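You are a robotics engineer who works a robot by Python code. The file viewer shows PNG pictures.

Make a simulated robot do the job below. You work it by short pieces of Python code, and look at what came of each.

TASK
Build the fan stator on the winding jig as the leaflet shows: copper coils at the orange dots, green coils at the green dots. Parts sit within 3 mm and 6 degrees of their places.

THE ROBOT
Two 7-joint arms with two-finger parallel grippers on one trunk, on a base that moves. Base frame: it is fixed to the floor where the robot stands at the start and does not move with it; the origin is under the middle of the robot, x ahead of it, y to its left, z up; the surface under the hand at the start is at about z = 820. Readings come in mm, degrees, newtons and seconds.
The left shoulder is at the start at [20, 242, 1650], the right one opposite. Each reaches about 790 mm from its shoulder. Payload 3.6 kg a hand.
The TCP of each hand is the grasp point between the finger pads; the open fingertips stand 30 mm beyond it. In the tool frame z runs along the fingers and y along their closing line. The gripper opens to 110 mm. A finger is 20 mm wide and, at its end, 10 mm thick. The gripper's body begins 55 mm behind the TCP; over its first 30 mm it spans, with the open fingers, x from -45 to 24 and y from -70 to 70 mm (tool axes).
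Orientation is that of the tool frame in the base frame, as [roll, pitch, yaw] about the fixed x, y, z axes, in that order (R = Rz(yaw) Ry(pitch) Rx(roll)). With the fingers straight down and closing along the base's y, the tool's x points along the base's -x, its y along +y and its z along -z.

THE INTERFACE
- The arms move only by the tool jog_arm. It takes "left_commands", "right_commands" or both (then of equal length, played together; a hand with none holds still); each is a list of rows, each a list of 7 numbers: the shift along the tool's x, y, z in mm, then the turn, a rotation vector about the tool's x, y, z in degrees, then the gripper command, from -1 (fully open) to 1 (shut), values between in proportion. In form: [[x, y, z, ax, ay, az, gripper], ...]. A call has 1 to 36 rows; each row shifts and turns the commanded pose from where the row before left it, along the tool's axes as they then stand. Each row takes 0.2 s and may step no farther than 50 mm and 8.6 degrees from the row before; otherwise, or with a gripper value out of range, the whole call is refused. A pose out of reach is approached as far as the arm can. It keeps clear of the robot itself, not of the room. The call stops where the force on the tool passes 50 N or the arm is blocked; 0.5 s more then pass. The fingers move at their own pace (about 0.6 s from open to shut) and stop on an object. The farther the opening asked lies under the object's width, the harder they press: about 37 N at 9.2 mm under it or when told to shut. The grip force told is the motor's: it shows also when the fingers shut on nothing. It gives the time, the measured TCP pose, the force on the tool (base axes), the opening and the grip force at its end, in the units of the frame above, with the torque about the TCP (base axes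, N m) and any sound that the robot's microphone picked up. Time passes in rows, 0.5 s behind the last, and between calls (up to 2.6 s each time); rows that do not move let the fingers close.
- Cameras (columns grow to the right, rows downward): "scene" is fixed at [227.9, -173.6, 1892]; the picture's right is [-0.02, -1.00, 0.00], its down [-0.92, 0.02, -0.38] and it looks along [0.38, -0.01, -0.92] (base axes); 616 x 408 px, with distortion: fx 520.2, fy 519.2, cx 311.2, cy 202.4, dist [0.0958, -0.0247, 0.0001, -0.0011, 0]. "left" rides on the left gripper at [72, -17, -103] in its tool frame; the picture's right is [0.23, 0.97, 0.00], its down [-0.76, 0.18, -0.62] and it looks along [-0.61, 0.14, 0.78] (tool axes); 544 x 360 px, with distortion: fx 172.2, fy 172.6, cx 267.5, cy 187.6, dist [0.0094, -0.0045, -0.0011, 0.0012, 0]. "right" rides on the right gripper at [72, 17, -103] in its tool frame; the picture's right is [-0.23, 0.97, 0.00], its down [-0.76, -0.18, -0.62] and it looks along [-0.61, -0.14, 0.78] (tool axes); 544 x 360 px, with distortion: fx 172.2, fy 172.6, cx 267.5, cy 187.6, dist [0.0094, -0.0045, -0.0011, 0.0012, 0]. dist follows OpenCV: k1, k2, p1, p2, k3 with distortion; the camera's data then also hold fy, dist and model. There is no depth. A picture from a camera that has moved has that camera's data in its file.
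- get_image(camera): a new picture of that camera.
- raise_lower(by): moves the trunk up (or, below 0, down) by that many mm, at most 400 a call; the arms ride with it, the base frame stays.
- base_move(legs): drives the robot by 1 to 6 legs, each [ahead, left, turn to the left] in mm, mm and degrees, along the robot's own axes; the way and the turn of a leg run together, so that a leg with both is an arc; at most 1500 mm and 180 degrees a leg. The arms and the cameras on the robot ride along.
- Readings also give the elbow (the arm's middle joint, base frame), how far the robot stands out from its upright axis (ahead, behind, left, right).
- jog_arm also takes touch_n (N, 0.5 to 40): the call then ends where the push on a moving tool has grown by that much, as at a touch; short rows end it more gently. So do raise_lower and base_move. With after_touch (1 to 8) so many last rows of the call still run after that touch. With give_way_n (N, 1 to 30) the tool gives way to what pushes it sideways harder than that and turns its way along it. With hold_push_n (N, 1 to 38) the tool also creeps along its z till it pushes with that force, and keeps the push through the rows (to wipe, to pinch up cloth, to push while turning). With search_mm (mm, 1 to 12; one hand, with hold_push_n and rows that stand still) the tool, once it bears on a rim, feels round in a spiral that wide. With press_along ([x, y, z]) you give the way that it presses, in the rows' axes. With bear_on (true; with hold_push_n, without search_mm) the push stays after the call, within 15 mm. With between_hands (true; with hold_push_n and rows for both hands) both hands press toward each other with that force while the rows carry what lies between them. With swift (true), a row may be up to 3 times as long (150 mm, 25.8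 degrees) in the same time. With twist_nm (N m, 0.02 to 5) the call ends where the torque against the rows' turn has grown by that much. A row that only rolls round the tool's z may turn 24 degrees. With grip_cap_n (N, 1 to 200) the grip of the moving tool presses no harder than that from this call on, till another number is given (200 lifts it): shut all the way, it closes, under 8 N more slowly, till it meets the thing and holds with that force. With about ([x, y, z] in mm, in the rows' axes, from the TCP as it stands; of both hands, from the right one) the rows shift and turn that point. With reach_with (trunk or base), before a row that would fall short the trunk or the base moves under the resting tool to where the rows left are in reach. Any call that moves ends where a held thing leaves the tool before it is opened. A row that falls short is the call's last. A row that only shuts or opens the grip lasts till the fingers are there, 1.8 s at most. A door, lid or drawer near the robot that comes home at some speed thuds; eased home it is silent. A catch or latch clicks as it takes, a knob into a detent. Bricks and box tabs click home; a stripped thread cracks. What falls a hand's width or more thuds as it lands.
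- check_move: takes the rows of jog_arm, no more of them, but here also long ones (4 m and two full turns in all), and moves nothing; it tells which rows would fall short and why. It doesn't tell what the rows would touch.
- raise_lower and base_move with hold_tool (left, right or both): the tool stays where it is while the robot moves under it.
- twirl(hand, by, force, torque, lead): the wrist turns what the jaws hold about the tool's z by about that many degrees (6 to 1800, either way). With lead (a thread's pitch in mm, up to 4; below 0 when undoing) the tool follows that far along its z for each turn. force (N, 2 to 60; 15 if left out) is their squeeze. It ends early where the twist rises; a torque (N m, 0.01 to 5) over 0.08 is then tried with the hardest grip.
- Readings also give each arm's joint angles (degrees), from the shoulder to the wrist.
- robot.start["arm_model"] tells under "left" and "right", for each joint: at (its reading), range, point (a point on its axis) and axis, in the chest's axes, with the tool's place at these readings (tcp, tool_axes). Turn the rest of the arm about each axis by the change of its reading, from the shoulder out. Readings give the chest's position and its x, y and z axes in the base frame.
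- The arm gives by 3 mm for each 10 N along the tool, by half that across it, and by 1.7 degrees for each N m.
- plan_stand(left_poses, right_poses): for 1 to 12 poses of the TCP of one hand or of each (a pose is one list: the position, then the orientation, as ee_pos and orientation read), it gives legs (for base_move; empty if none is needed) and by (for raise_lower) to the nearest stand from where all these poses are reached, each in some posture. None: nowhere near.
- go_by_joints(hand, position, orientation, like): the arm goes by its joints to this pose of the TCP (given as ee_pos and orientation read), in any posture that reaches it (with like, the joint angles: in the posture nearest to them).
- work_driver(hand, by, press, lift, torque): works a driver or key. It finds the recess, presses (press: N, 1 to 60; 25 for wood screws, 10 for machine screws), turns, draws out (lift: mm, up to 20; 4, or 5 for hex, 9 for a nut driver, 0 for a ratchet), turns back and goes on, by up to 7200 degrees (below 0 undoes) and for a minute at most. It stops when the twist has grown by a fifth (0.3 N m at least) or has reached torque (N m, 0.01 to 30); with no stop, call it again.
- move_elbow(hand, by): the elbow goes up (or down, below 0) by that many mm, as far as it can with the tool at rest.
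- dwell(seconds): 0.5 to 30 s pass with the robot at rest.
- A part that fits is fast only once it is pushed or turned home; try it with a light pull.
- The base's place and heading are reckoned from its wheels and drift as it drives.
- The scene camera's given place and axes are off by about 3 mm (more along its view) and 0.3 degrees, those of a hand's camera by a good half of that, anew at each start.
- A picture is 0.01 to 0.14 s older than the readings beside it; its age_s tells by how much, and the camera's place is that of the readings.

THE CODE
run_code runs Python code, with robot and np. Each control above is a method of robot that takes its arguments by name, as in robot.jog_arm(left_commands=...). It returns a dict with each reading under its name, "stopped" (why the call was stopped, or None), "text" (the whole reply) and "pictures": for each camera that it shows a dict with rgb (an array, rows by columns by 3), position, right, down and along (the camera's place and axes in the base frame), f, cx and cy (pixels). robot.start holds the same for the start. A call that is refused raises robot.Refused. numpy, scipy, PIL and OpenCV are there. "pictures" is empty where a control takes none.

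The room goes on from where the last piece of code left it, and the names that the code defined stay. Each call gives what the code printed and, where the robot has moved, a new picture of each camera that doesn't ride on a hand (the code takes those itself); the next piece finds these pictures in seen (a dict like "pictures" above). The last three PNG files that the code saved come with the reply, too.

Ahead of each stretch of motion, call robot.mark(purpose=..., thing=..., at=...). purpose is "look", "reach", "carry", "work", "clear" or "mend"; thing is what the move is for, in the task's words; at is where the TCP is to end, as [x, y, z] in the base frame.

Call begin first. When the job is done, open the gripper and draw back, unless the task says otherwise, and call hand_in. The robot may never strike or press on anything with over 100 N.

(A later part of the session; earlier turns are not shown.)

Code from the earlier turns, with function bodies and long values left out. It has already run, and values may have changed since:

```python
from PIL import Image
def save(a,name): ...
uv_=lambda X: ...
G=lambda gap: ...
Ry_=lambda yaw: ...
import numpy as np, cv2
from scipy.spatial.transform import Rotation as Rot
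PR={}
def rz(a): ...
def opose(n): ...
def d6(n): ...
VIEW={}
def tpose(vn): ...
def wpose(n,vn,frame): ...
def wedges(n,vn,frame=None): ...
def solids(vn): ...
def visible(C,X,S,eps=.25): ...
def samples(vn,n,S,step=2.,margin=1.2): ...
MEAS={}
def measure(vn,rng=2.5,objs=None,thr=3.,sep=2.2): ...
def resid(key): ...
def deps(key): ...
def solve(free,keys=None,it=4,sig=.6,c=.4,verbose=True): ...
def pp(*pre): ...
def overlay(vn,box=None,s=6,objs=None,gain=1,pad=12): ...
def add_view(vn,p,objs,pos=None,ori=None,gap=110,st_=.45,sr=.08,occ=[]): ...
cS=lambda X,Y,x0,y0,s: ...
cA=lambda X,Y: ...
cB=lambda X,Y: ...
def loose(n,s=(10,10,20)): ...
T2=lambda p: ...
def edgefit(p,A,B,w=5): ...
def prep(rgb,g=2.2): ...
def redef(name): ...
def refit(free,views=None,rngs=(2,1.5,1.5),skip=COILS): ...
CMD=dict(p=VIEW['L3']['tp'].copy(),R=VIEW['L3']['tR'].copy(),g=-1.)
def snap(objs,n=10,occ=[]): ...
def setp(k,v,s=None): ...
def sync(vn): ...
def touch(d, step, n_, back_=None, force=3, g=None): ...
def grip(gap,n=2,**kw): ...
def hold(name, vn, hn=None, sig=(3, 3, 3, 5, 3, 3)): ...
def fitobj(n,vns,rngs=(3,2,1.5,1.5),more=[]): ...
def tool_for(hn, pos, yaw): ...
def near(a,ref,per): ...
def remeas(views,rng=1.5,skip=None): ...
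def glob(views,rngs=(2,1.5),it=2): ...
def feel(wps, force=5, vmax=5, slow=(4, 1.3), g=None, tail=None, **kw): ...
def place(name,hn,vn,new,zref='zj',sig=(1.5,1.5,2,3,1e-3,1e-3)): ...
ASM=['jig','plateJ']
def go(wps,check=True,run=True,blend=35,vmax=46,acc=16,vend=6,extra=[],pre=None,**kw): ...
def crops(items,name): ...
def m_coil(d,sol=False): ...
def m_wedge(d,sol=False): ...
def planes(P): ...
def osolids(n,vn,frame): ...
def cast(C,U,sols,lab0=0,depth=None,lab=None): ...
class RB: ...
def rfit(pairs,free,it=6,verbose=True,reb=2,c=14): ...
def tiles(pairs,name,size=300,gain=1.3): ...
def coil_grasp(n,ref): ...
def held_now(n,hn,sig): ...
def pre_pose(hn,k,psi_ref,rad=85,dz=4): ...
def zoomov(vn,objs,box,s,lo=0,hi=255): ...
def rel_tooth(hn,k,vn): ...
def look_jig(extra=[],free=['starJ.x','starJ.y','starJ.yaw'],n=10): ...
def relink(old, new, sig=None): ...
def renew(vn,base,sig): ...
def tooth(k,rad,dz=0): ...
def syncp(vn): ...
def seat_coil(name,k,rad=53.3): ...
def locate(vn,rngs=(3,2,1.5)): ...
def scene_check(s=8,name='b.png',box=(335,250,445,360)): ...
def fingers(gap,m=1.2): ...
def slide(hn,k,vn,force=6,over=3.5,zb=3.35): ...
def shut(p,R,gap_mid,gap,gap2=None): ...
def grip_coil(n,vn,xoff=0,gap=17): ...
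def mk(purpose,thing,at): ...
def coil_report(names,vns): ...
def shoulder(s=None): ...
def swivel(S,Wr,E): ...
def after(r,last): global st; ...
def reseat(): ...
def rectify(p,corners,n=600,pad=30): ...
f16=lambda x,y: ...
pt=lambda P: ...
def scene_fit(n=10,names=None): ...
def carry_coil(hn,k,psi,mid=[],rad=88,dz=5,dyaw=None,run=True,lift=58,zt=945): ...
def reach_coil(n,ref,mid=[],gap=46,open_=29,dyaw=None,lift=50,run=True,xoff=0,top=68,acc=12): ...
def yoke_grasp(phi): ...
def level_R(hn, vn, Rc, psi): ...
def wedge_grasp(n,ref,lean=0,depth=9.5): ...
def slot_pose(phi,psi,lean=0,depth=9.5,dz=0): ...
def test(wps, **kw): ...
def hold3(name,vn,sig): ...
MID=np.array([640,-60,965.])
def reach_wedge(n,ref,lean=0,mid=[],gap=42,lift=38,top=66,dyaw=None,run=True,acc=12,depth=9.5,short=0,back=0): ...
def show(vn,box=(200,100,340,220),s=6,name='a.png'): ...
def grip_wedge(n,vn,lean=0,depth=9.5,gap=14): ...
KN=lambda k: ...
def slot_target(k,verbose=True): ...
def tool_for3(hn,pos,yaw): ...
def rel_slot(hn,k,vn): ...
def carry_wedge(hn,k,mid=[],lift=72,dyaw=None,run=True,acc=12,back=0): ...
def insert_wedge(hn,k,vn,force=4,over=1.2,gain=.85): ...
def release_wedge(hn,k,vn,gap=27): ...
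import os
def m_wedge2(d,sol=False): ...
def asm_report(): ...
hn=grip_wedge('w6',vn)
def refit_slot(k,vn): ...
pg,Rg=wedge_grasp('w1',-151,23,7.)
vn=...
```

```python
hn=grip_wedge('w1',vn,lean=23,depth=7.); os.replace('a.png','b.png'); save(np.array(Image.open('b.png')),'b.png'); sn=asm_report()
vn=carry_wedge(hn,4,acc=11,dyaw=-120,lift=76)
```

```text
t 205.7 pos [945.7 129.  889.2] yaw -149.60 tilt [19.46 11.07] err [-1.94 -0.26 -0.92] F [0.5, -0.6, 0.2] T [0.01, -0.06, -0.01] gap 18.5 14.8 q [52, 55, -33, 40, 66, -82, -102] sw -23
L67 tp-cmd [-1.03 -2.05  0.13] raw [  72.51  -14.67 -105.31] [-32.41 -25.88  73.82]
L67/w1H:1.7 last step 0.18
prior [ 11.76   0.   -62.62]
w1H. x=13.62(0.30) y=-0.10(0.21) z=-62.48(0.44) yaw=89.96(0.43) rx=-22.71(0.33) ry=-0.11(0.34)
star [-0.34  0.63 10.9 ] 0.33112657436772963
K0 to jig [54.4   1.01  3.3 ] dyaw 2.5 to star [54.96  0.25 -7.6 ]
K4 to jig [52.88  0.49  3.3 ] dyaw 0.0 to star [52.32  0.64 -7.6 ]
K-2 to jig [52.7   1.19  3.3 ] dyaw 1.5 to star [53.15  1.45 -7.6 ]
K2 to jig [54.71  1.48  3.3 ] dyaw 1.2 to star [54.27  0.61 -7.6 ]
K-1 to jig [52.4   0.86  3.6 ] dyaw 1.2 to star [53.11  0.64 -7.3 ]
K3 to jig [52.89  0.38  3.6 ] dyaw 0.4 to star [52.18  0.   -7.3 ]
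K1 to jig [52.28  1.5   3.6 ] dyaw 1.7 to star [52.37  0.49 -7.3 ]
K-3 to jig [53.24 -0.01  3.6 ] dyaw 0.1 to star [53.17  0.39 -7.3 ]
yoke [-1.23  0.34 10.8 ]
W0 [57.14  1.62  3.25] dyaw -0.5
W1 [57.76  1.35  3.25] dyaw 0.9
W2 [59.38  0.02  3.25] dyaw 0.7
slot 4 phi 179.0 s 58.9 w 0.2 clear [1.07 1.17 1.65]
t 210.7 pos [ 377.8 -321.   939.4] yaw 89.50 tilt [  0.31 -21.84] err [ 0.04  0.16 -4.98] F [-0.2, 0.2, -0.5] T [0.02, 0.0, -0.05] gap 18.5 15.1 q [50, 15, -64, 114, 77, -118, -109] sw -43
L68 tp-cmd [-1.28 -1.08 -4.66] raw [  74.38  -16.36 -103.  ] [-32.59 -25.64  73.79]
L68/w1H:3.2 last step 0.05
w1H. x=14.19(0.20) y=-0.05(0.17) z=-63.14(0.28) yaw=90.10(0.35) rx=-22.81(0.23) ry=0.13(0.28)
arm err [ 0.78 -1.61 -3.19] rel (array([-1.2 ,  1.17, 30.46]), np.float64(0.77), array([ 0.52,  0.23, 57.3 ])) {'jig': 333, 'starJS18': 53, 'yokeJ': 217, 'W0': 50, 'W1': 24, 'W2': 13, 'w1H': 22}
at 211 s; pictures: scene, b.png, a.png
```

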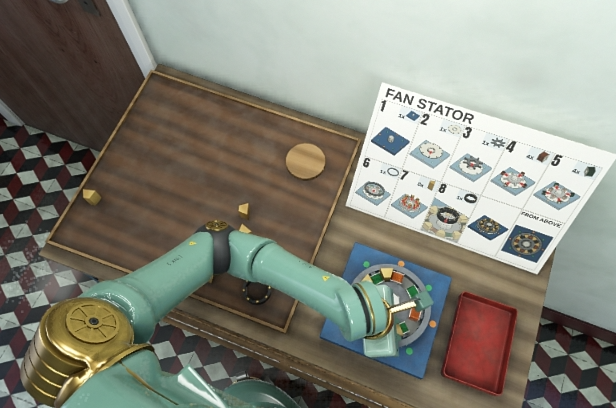

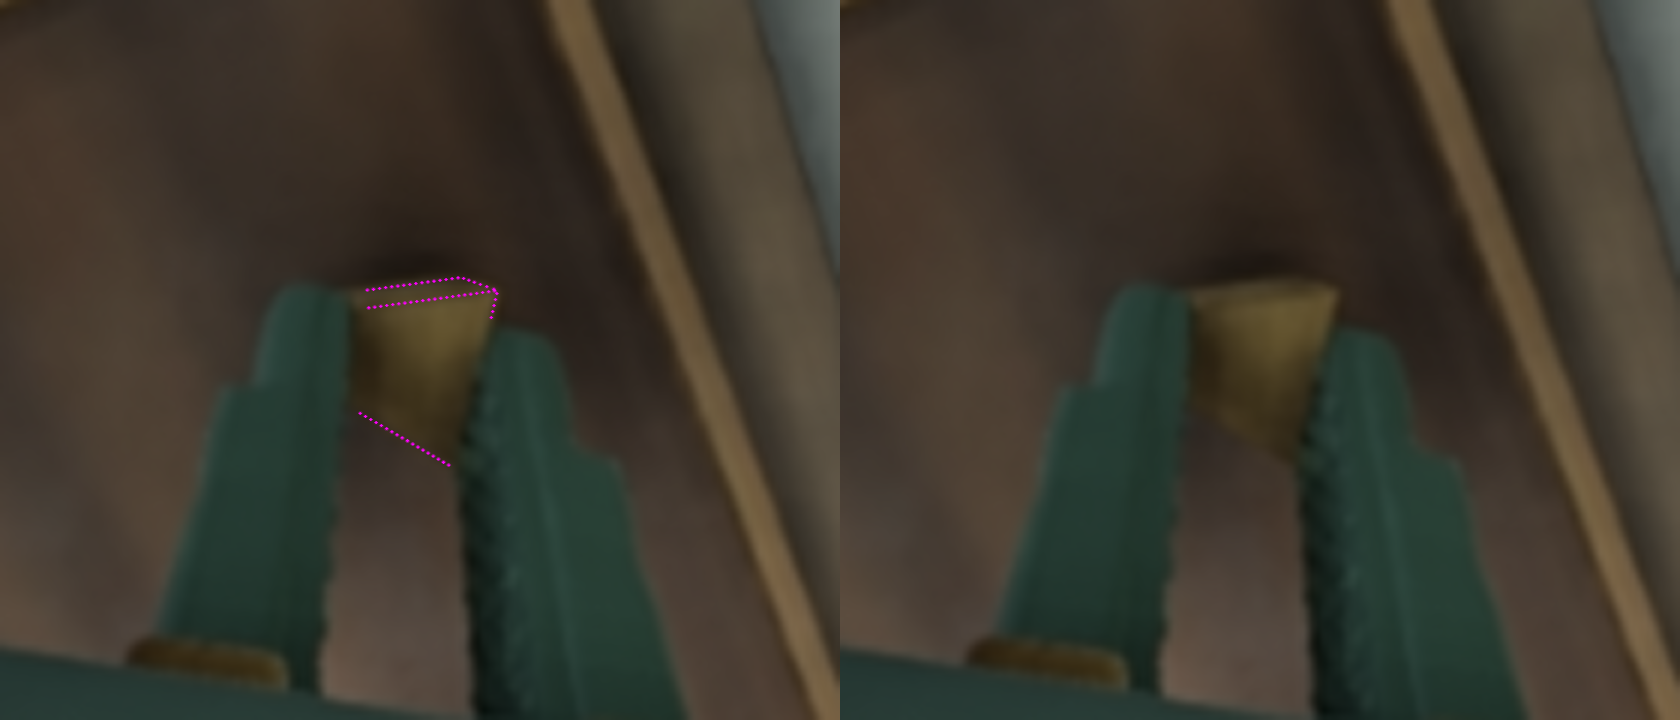

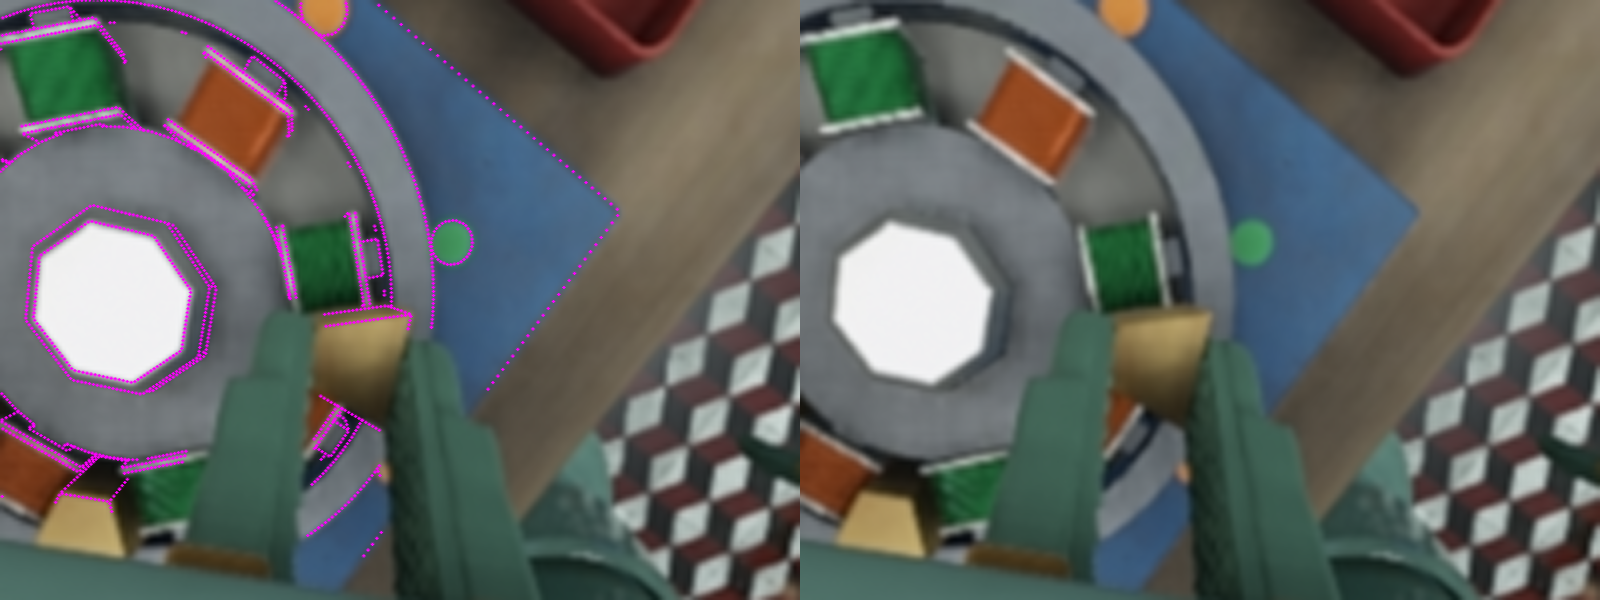

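```python
setp(hn+'.x',13.6,.7); setp(hn+'.z',-62.4,.4); fitobj(hn,[vn,'L67'],rngs=(2,1.5,1.5)); print(rel_slot(hn,4,vn)); refit_slot(4,vn)
vn=insert_wedge(hn,4,vn,over=2.0,force=4.5)
```

```text
w1H [('L68', 22, 0.07), ('L67', 25, 0.25)] w1H. x=13.58(0.27) y=-0.09(0.21) z=-62.44(0.38) yaw=90.00(0.44) rx=-22.72(0.27) ry=-0.04(0.33)
(array([-1.24,  1.47, 31.35]), np.float64(0.63), array([ 0.4 ,  0.15, 57.3 ]))
L68/K4:2.2 L68/K-3:3.4 last step 0.10
K4 [53.19  0.5   3.3 ] K-3 [53.29 -0.59  3.6 ] yoke [-1.26  0.21 10.8 ]
slot 4 phi 179.0 s 58.9 w -0.1 clear [0.76 0.86 1.75]
t 212.9 pos [ 378.1 -319.1  909.8] yaw 89.50 tilt [  0.21 -21.93] err [0.58 2.14 1.95] F [-0.3, 1.3, 4.1] T [-0.06, 0.0, -0.02] gap 18.5 14.6 q [46, 15, -65, 112, 70, -113, -114] sw -44
L69 tp-cmd [-0.84  0.95  2.51] raw [  74.48  -15.98 -103.47] [-32.44 -25.73  73.78]
L69/w1H:3.1 last step 0.09
w1H. x=14.09(0.18) y=-0.09(0.19) z=-62.54(0.30) yaw=90.40(0.31) rx=-22.88(0.18) ry=-0.33(0.27)
rel (array([-1.02, -0.3 ,  0.73]), np.float64(0.99), array([-0.19,  0.2 , 57.3 ]))
at 213 s; pictures: scene, a.png
```

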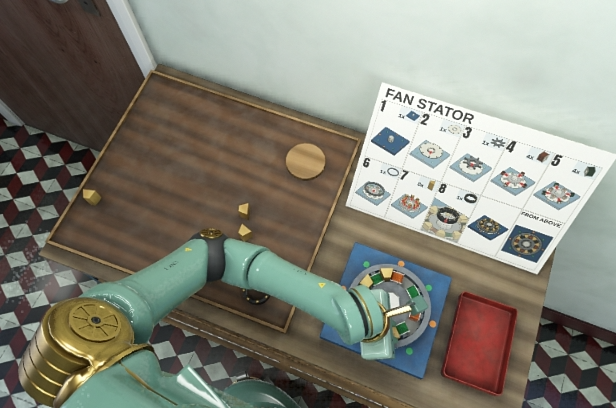

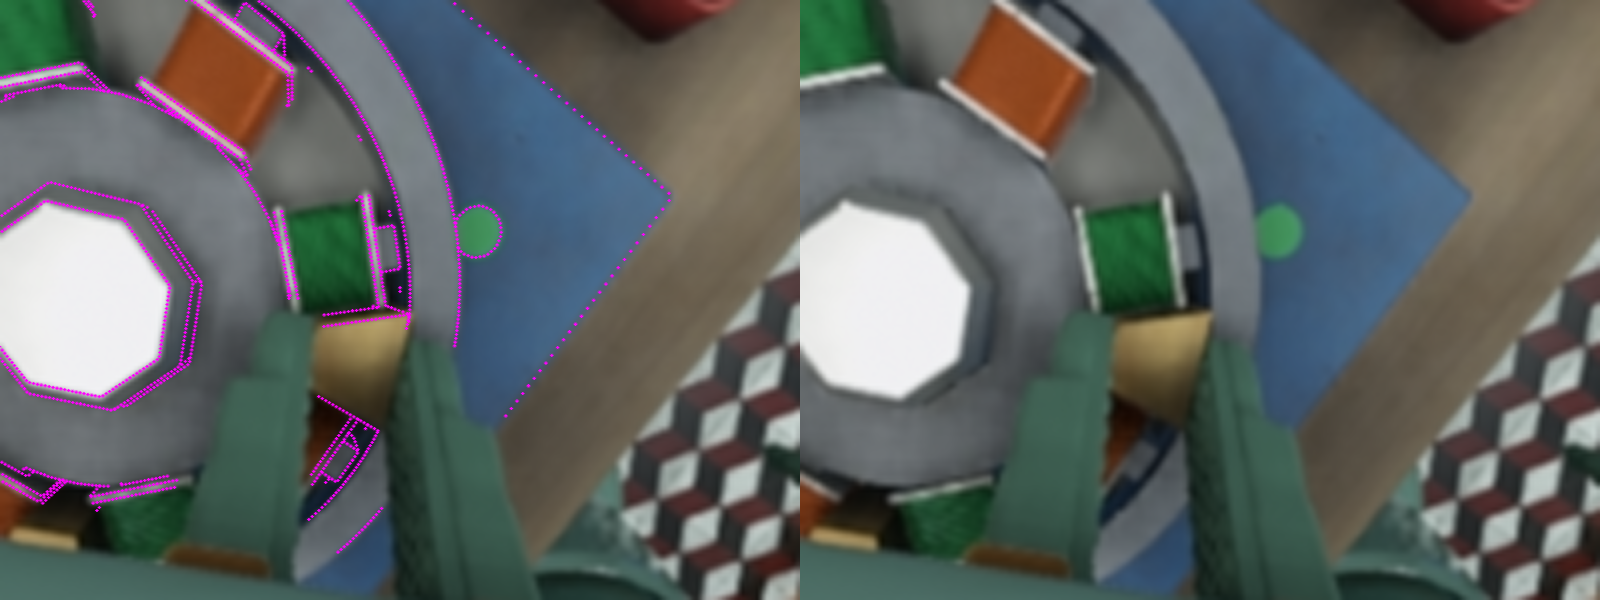

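```python
release_wedge(hn,4,vn)
vn=reach_wedge('w5',-187,lift=52,acc=11,top=66,gap=40)
```

```text
t 213.9 pos [ 378.4 -319.5  909.4] yaw 89.40 tilt [  0.17 -21.75] err [-0.1   1.52 -1.45] F [0.6, -0.1, 0.0] T [0.03, -0.02, -0.02] gap 27.2 0.1 q [46, 15, -65, 112, 70, -113, -114] sw -44
t 217.6 pos [647.3 -41.4 888.4] yaw 173.00 tilt [-0.02 -0.2 ] err [-1.55  3.17 -1.6 ] F [-0.4, 0.7, -0.6] T [-0.01, -0.01, 0.0] gap 40.2 0.0 q [35, 67, -45, 111, 98, -103, -73] sw -9
L70 tp-cmd [-1.69  1.82 -2.16] raw [  71.83  -16.12 -102.26] [-32.4  -25.71  73.69]
L70/w5:1.5 last step 0.04
in hand [ -0.4    1.81 -60.04] top [ -0.45   1.92 -28.04] 91.04585653898108 arm err [-0.28  1.98 -1.97] {'w5': 57, 'w7': 51, 'jig': 65, 'plateJ': 11, 'yokeJ': 30}
at 218 s; pictures: scene, a.png
```

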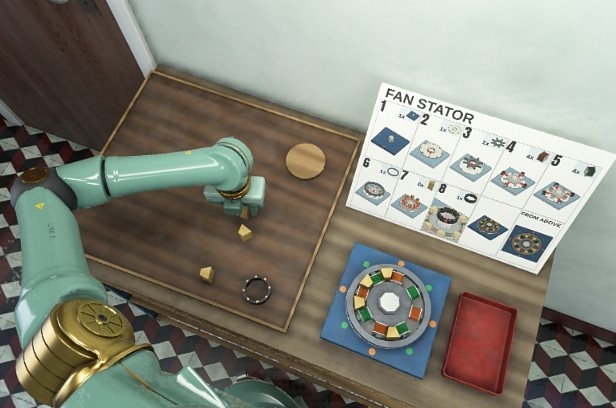

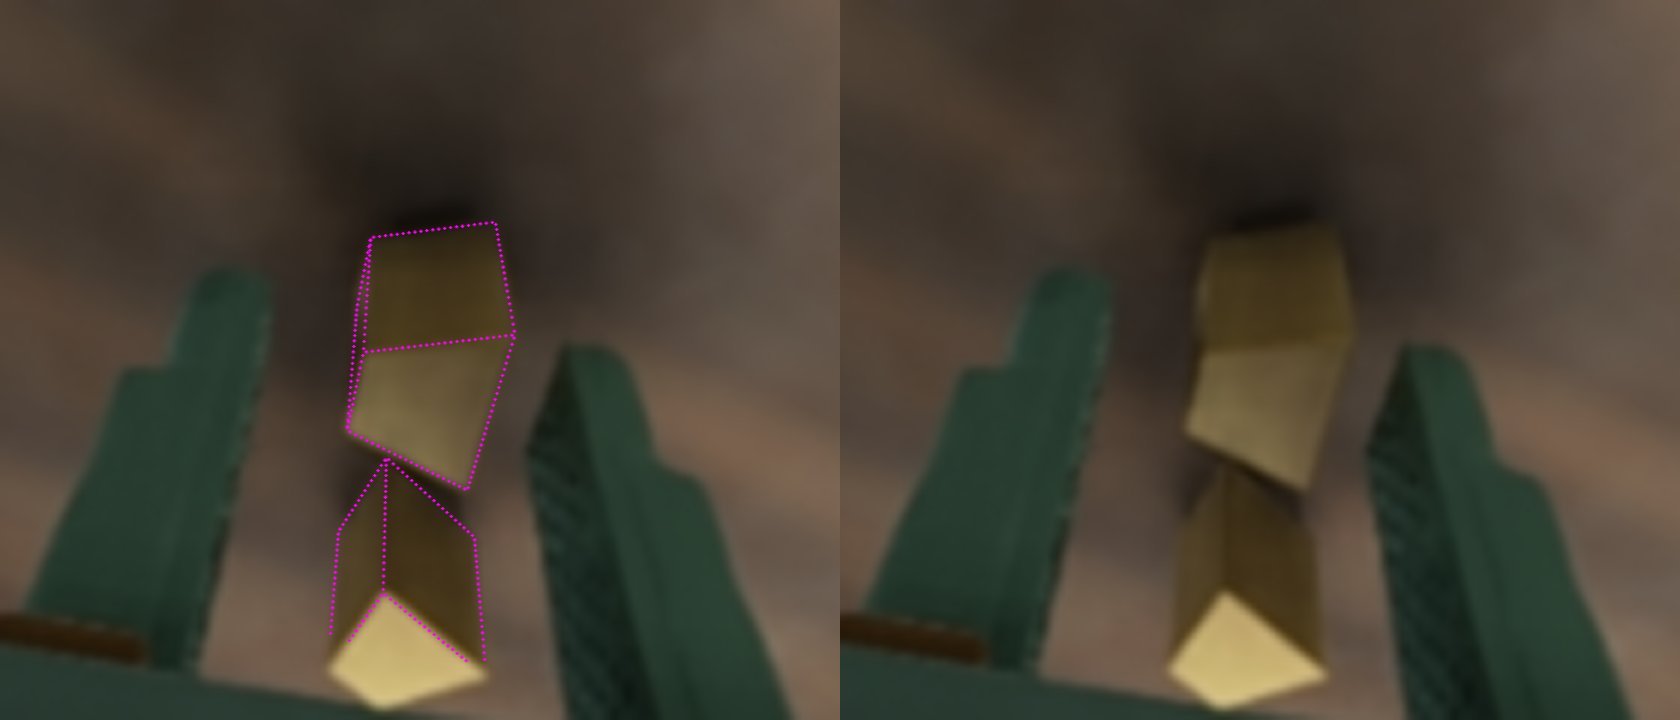

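```python
def carry_wedge(hn,k,mid=[],lift=72,dyaw=None,run=True,acc=12,hov=35.5):
    T,phi=slot_target(k); p,R=tool_for3(hn,T+[0,0,hov],phi+.1); mk('carry','wedge',p-[0,0,hov])
    W=[(CMD['p']+[0,0,lift],None,None)]+mid+[(p+[0,0,34],R,None,dyaw),(p,R,None)]
    r=go(W,blend=[24]+[90]*len(mid)+[18],vend=3,acc=acc,run=run,extra=[[0,0,0,0,0,0,CMD['g']]])
    if not r: return None
    vn=snap(ASM+[hn],n=12); locate(vn); fitobj(hn,[vn],rngs=(2,1.5,1.5))
    print('arm err',tpose(vn)[0]-CMD['p'],'rel',rel_slot(hn,k,vn),{o:len(MEAS[(vn,o)]['t']) for o in VIEW[vn]['objs'] if (vn,o) in MEAS})
    show(vn,(180,70,380,220),4); return vn
hn=grip_wedge('w5',vn); sn=asm_report()
vn=carry_wedge(hn,5,acc=11,lift=78)
```

```text
t 218.7 pos [646.8 -45.3 890.7] yaw 174.40 tilt [-0.01 -0.1 ] err [-2.01 -0.66  0.7 ] F [0.3, -0.1, 1.4] T [-0.01, 0.03, -0.02] gap 18.1 15.2 q [36, 66, -45, 111, 99, -104, -71] sw -9
L71 tp-cmd [-1.58 -2.13  1.39] raw [  72.98  -15.92 -104.73] [-32.38 -25.79  73.68]
L71/w5H:1.6 last step 0.01
prior [ -0.36   0.   -62.74]
w5H. x=0.29(0.31) y=-0.13(0.17) z=-62.87(0.37) yaw=89.92(0.44) rx=-0.01(0.36) ry=0.12(0.33)
star [-0.27  0.6  10.9 ] 0.27728270737614125
K0 to jig [54.42  1.01  3.3 ] dyaw 2.4 to star [54.91  0.29 -7.6 ]
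K4 to jig [52.99 -0.41  3.3 ] dyaw 0.9 to star [52.5  -0.22 -7.6 ]
K-2 to jig [52.72  1.12  3.3 ] dyaw 1.5 to star [53.17  1.35 -7.6 ]
K2 to jig [54.7   1.68  3.3 ] dyaw 1.4 to star [54.26  0.93 -7.6 ]
K-1 to jig [52.41  0.86  3.6 ] dyaw 1.3 to star [53.07  0.62 -7.3 ]
K3 to jig [52.86  0.4   3.6 ] dyaw 0.4 to star [52.2   0.12 -7.3 ]
K1 to jig [52.3   1.56  3.6 ] dyaw 1.6 to star [52.33  0.64 -7.3 ]
K-3 to jig [53.2  -0.86  3.6 ] dyaw 0.1 to star [53.17 -0.46 -7.3 ]
yoke [-1.32  0.33 10.8 ]
W0 [57.12  1.57  3.25] dyaw -0.3
W1 [57.72  1.34  3.25] dyaw 1.1
W2 [59.37 -0.02  3.25] dyaw 0.8
W4 [57.1   0.01  3.25] dyaw 0.5
slot 5 phi 224.0 s 57.5 w 0.1 clear [1.86 1.77 2.36]
t 222.0 pos [ 394.1 -371.5  942.1] yaw 134.30 tilt [0.35 0.07] err [-1.53  2.26 -3.26] F [0.0, 0.1, 0.5] T [0.01, 0.03, 0.0] gap 18.1 15.2 q [64, 0, -66, 82, 103, -134, -61] sw -38
L72 tp-cmd [-2.35  0.83 -3.13] raw [  72.66  -15.64 -103.67] [-32.41 -25.69  73.76]
w5H [('L72', 42, 0.21)] w5H. x=0.49(0.36) y=-0.16(0.19) z=-62.65(0.47) yaw=90.05(0.47) rx=-0.02(0.35) ry=-0.08(0.34)
arm err [-0.16  0.14 -1.7 ] rel (array([-0.36, -0.02, 34.02]), np.float64(0.45), array([ 0.11, -0.35, 57.3 ])) {'jig': 367, 'plateJ': 66, 'starJS19': 79, 'yokeJ': 298, 'W0': 62, 'W1': 41, 'W2': 35, 'w5H': 42}
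at 222 s; pictures: scene, a.png
```

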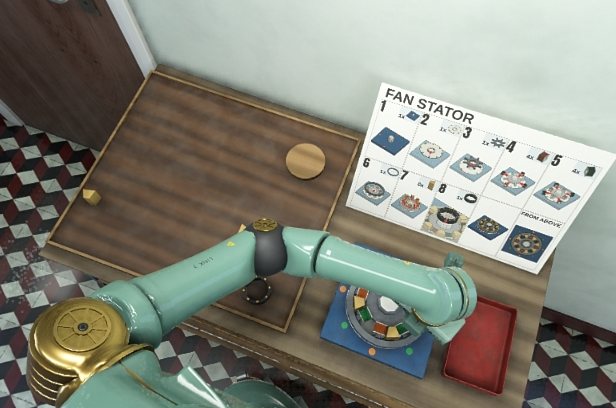

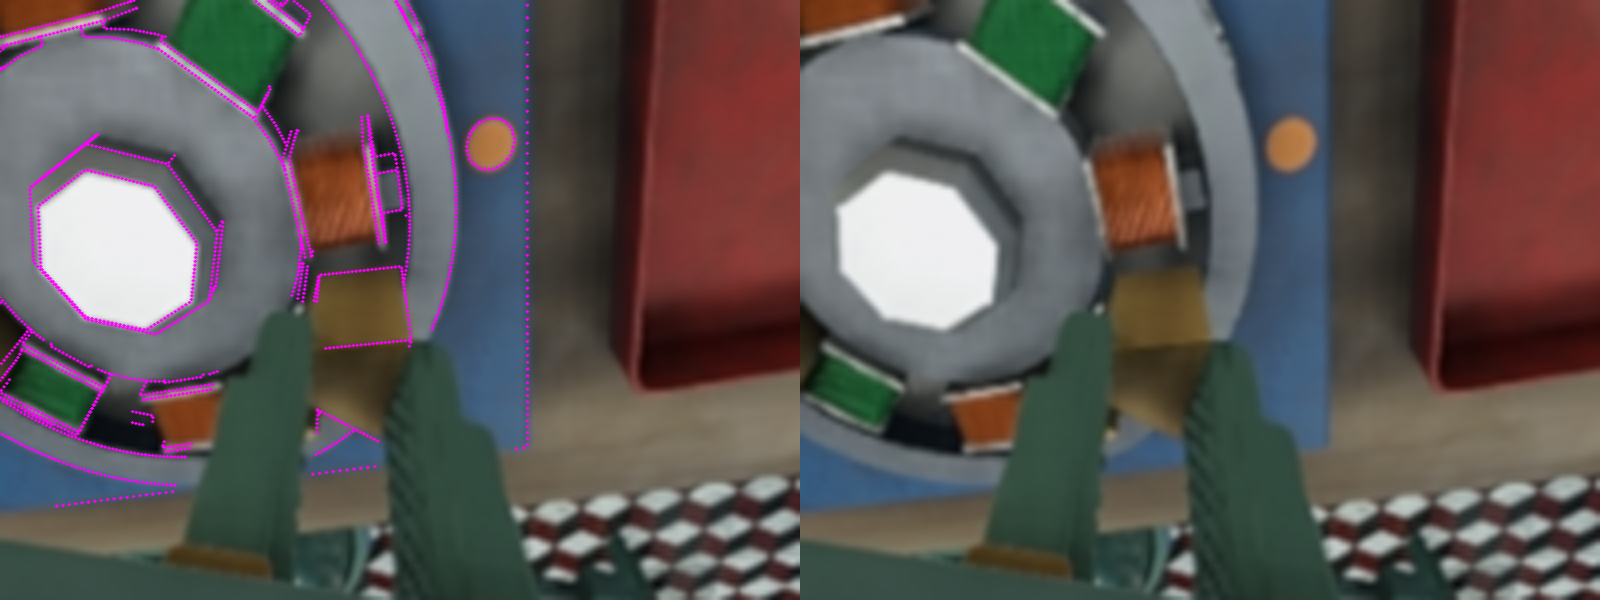

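```python
vn=insert_wedge(hn,5,vn,over=2.0,force=4.5)
```

```text
t 224.9 pos [ 394.8 -371.1  908.3] yaw 134.40 tilt [0.28 0.14] err [-0.45  2.74  0.66] F [-0.3, 0.6, 2.2] T [0.02, 0.07, 0.01] gap 18.1 14.8 q [60, -1, -65, 80, 95, -130, -66] sw -41 stopped in row 11 (left hand): the force on the tool changed by as much as was asked; the 
L73 tp-cmd [-0.66 -2.08  0.25] raw [  73.86  -14.89 -103.89] [-32.38 -25.76  73.75]
L73/w5H:1.8 last step 0.03
w5H. x=0.36(0.37) y=0.07(0.23) z=-62.56(0.41) yaw=89.98(0.47) rx=0.01(0.37) ry=0.02(0.36)
rel (array([-0.85,  0.39,  0.24]), np.float64(0.35), array([ 0.29, -0.27, 57.3 ]))
at 225 s; pictures: scene, a.png
```

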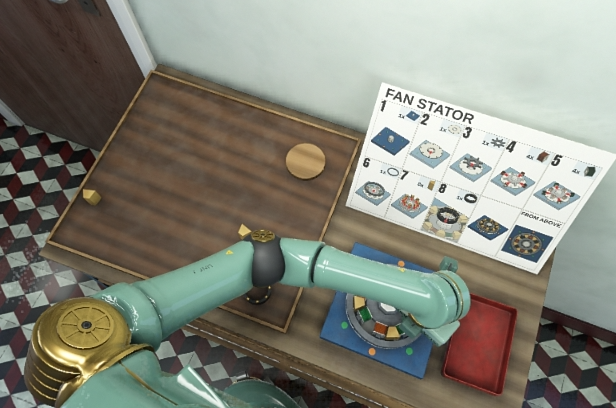

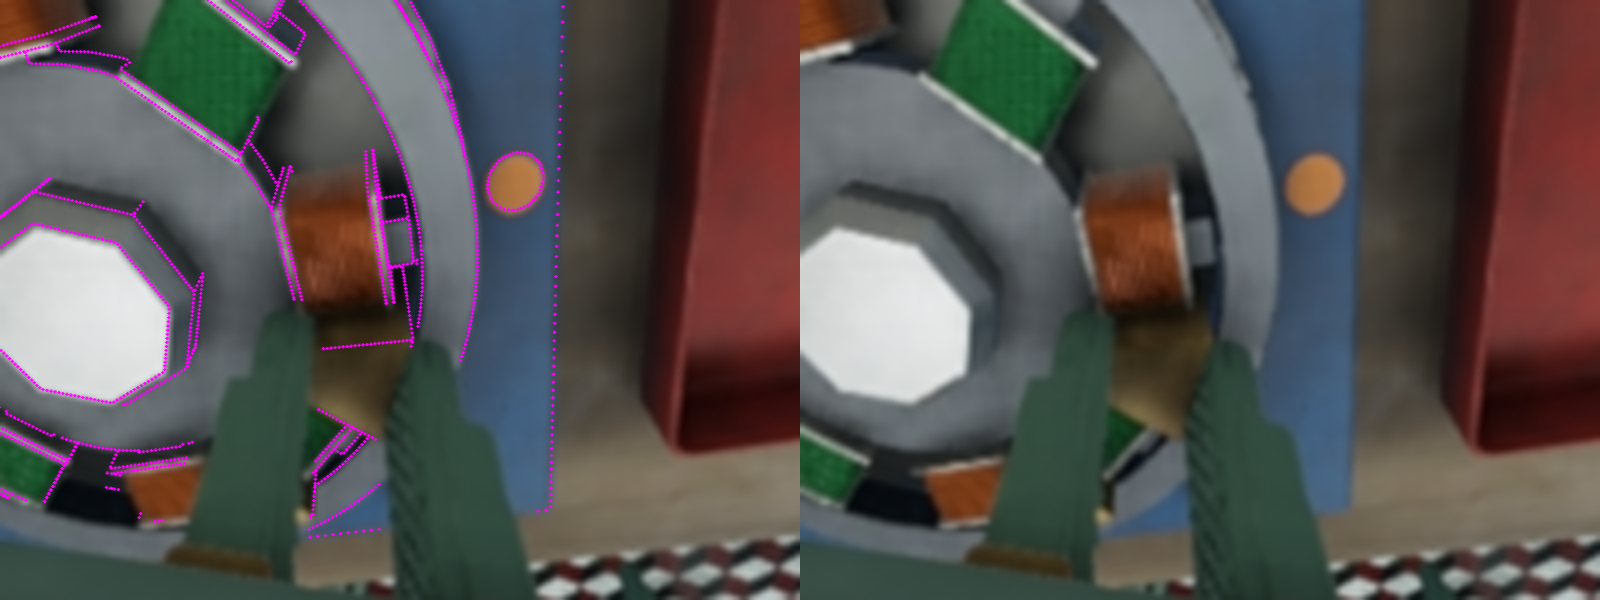

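```python
release_wedge(hn,5,vn)
vn=reach_wedge('w7',-132,lift=48,acc=11,top=66,gap=40)
```

```text
t 225.6 pos [ 396.5 -371.8  908.8] yaw 134.30 tilt [0.21 0.07] err [ 0.31  1.65 -0.99] F [-0.3, -0.2, -0.2] T [-0.02, -0.03, 0.0] gap 27.1 0.0 q [60, -1, -65, 79, 95, -130, -67] sw -41
t 229.5 pos [597.1 -44.2 891.8] yaw -131.80 tilt [0.13 0.15] err [-1.16  1.53  1.8 ] F [-0.4, -0.2, -0.4] T [-0.01, 0.0, -0.03] gap 39.8 0.0 q [45, 70, -60, 121, 96, -98, -8] sw -3
L74 tp-cmd [-1.34  0.37  0.95] raw [  70.03  -17.49 -101.56] [-32.55 -25.91  73.8 ]
L74/w7:1.2 last step 0.02
in hand [  1.04   1.63 -63.28] top [  0.94   1.61 -31.28] 89.72169906806606 arm err [-0.65  1.69  1.29] {'w7': 60, 'w8': 106, 'ring': 23}
at 229 s; pictures: scene, a.png
```

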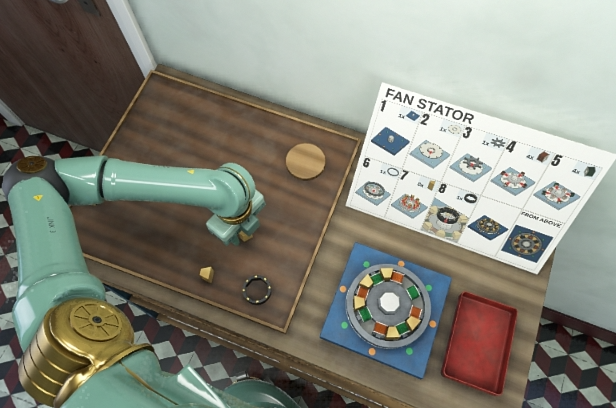

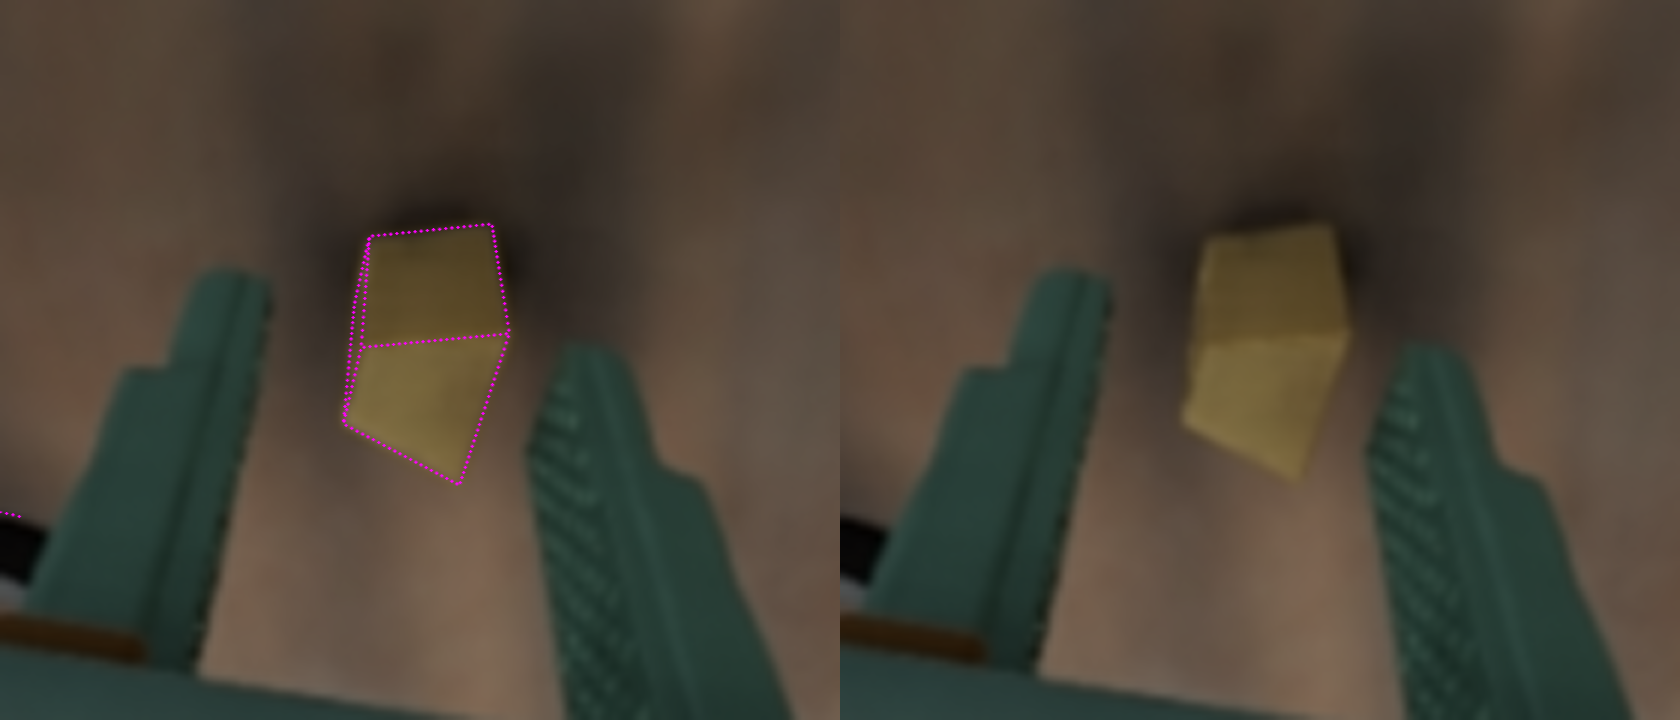

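```python
hn=grip_wedge('w7',vn); sn=asm_report()
vn=carry_wedge(hn,6,acc=11,lift=78)
```

```text
t 230.4 pos [596.9 -44.7 889.1] yaw -131.80 tilt [0.06 0.22] err [-1.34  1.04 -0.9 ] F [0.8, 0.4, 1.2] T [0.0, -0.01, 0.04] gap 18.2 14.6 q [45, 70, -61, 121, 96, -98, -8] sw -3
L75 tp-cmd [-1.53 -0.   -0.68] raw [  70.11  -17.74 -103.73] [-32.56 -25.78  73.84]
L75/w7H:1.1 last step 0.02
prior [  0.     0.   -60.82]
w7H. x=-0.00(0.30) y=-0.28(0.15) z=-60.86(0.45) yaw=90.19(0.47) rx=-0.17(0.35) ry=-0.01(0.34)
star [-0.15  0.53 10.9 ] 0.40519802170589614
K0 to jig [54.37  1.08  3.3 ] dyaw 2.4 to star [54.72  0.27 -7.6 ]
K4 to jig [52.99 -0.52  3.3 ] dyaw 1.0 to star [52.64 -0.47 -7.6 ]
K-2 to jig [52.58  0.45  3.3 ] dyaw 0.3 to star [53.02  0.42 -7.6 ]
K2 to jig [54.63  1.55  3.3 ] dyaw 1.4 to star [54.21  0.82 -7.6 ]
K-1 to jig [52.37  0.81  3.6 ] dyaw 1.4 to star [52.92  0.38 -7.3 ]
K3 to jig [52.85  0.36  3.6 ] dyaw 0.5 to star [52.3   0.05 -7.3 ]
K1 to jig [52.32  1.45  3.6 ] dyaw 1.7 to star [52.27  0.53 -7.3 ]
K-3 to jig [53.22 -0.93  3.6 ] dyaw -0.0 to star [53.27 -0.76 -7.3 ]
yoke [-1.31  0.33 10.8 ]
W0 [57.14  1.57  3.25] dyaw -0.4
W1 [57.73  1.32  3.25] dyaw 1.1
W2 [59.27 -0.02  3.25] dyaw 0.9
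W4 [57.12 -0.01  3.25] dyaw 0.4
W5 [55.55  0.45  3.25] dyaw 0.3
slot 6 phi 269.0 s 57.5 w 0.6 clear [0.97 0.96 1.22]
t 234.1 pos [ 437.3 -392.   941.8] yaw 179.40 tilt [ 0.3 -0.1] err [ 1.18 -0.65 -1.55] F [-0.2, 0.1, 0.1] T [0.02, 0.01, -0.04] gap 18.2 14.8 q [68, 0, -66, 73, 100, -127, -28] sw -35
L76 tp-cmd [ 1.54 -2.07 -1.94] raw [  72.77  -15.88 -102.45] [-32.51 -25.96  73.84]
w7H [('L76', 42, 0.25)] w7H. x=0.37(0.34) y=-0.11(0.20) z=-60.80(0.46) yaw=90.13(0.48) rx=-0.18(0.34) ry=0.03(0.34)
arm err [ 3.58 -1.56 -0.9 ] rel (array([ 2.02,  3.32, 34.66]), np.float64(0.53), array([-0.29, -0.08, 57.3 ])) {'jig': 367, 'plateJ': 74, 'starJS20': 71, 'yokeJ': 285, 'W0': 47, 'W1': 56, 'W2': 54, 'W4': 25, 'w7H': 42}
at 234 s; pictures: scene, a.png
```

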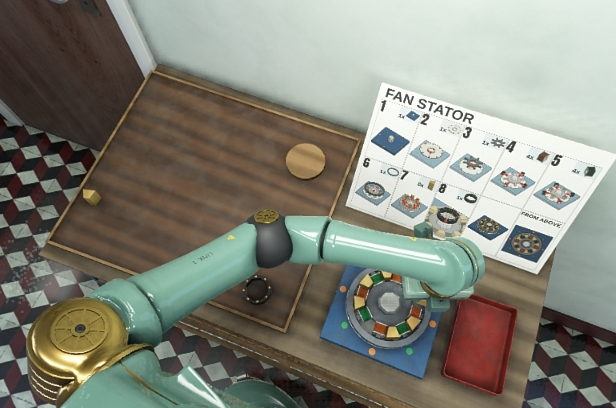

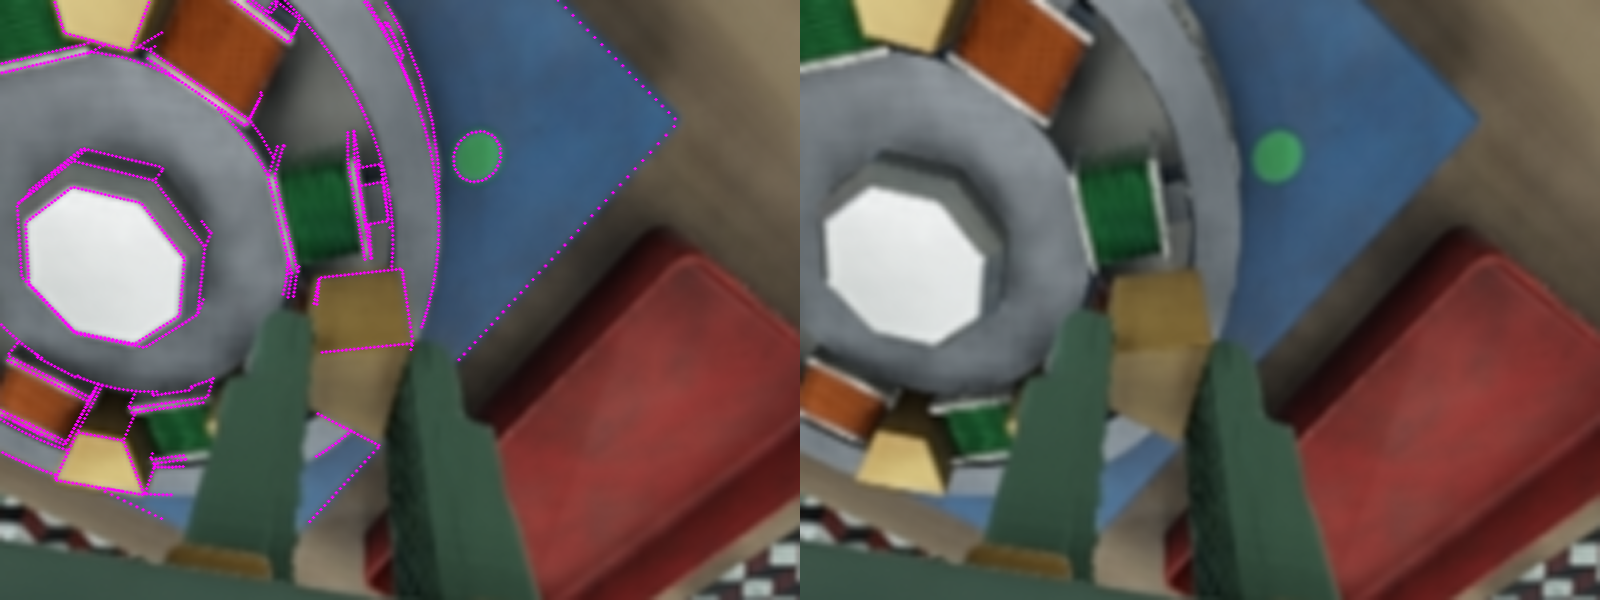

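```python
def insert_wedge(hn,k,vn,force=4.5,over=1.6,gain=.9,bias=(-.3,-.25,0)):
    T,phi=slot_target(k,False); X,_=wpose(hn,vn,'w'); syncp(vn); d=(T-X)*[gain,gain,0]+bias; h=X[2]-T[2]
    p1=CMD['p']+d-[0,0,2]; p2=CMD['p']+d-[0,0,h+over]
    r=feel([(p1,CMD['R']),(p2,CMD['R'])],force=force,vmax=4.5,slow=(4,1.4))
    vn=snap(ASM+[hn],n=12); locate(vn); fitobj(hn,[vn],rngs=(1.5,1.5))
    print('rel',rel_slot(hn,k,vn)); show(vn,(180,70,380,220),4); return vn
vn=insert_wedge(hn,6,vn)
```

```text
t 236.4 pos [ 434.  -390.2  908.3] yaw 179.40 tilt [ 0.2 -0.1] err [-2.44  1.08  2.11] F [0.8, 0.0, 3.2] T [0.02, 0.0, -0.01] gap 18.2 14.4 q [65, 0, -67, 71, 94, -122, -32] sw -36
L77 tp-cmd [-2.25 -0.63  2.22] raw [  72.31  -15.17 -103.57] [-32.31 -25.89  73.83]
w7H [('L77', 20, 0.15)] w7H. x=0.27(0.40) y=-0.02(0.22) z=-60.87(0.47) yaw=90.06(0.48) rx=-0.13(0.38) ry=-0.04(0.33)
rel (array([ 0.72, -0.26,  1.04]), np.float64(0.47), array([-0.36, -0.1 , 57.3 ]))
at 236 s; pictures: scene, a.png
```

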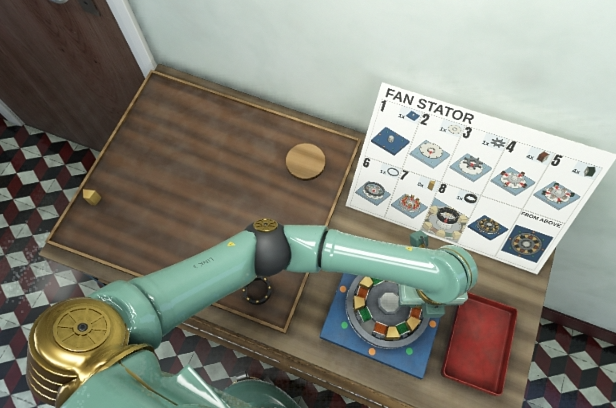

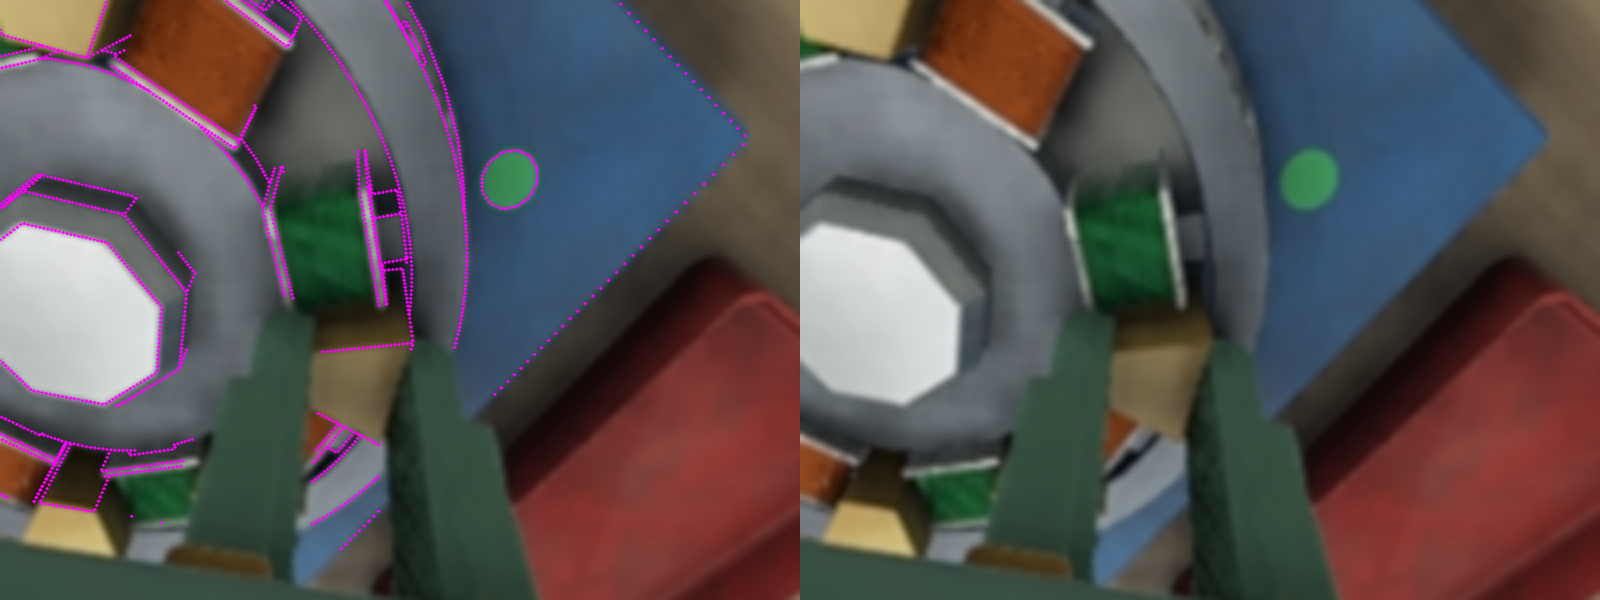

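```python
release_wedge(hn,6,vn)
vn=reach_wedge('w4',-100,lift=48,acc=11,top=68,gap=42,mid=[(MID+[10,0,0],Ry_(-142),G(42))])
```

```text
t 237.0 pos [ 433.  -389.2  906.8] yaw 179.30 tilt [ 0.2 -0. ] err [-3.07  2.25 -2.1 ] F [0.2, 0.4, 3.8] T [0.05, -0.01, 0.01] gap 27.1 0.9 q [65, 0, -67, 70, 94, -122, -33] sw -36
t 241.9 pos [689.6 284.  889.3] yaw -99.50 tilt [ 0.39 -0.07] err [-4.    2.51 -0.7 ] F [-0.9, 0.2, 0.0] T [0.0, -0.01, -0.03] gap 41.3 0.0 q [39, 110, -85, 99, 117, -45, -59] sw 49
L78 tp-cmd [-3.53  1.14 -0.48] raw [  69.33  -17.57 -103.73] [-32.59 -25.7   73.68]
L78/w4:1.3 last step 0.03
in hand [  1.24   3.48 -61.29] top [  1.23   3.72 -29.29] 89.11653418419485 arm err [-3.67  1.83 -0.74] {'w4': 59}
at 242 s; pictures: scene, a.png
```

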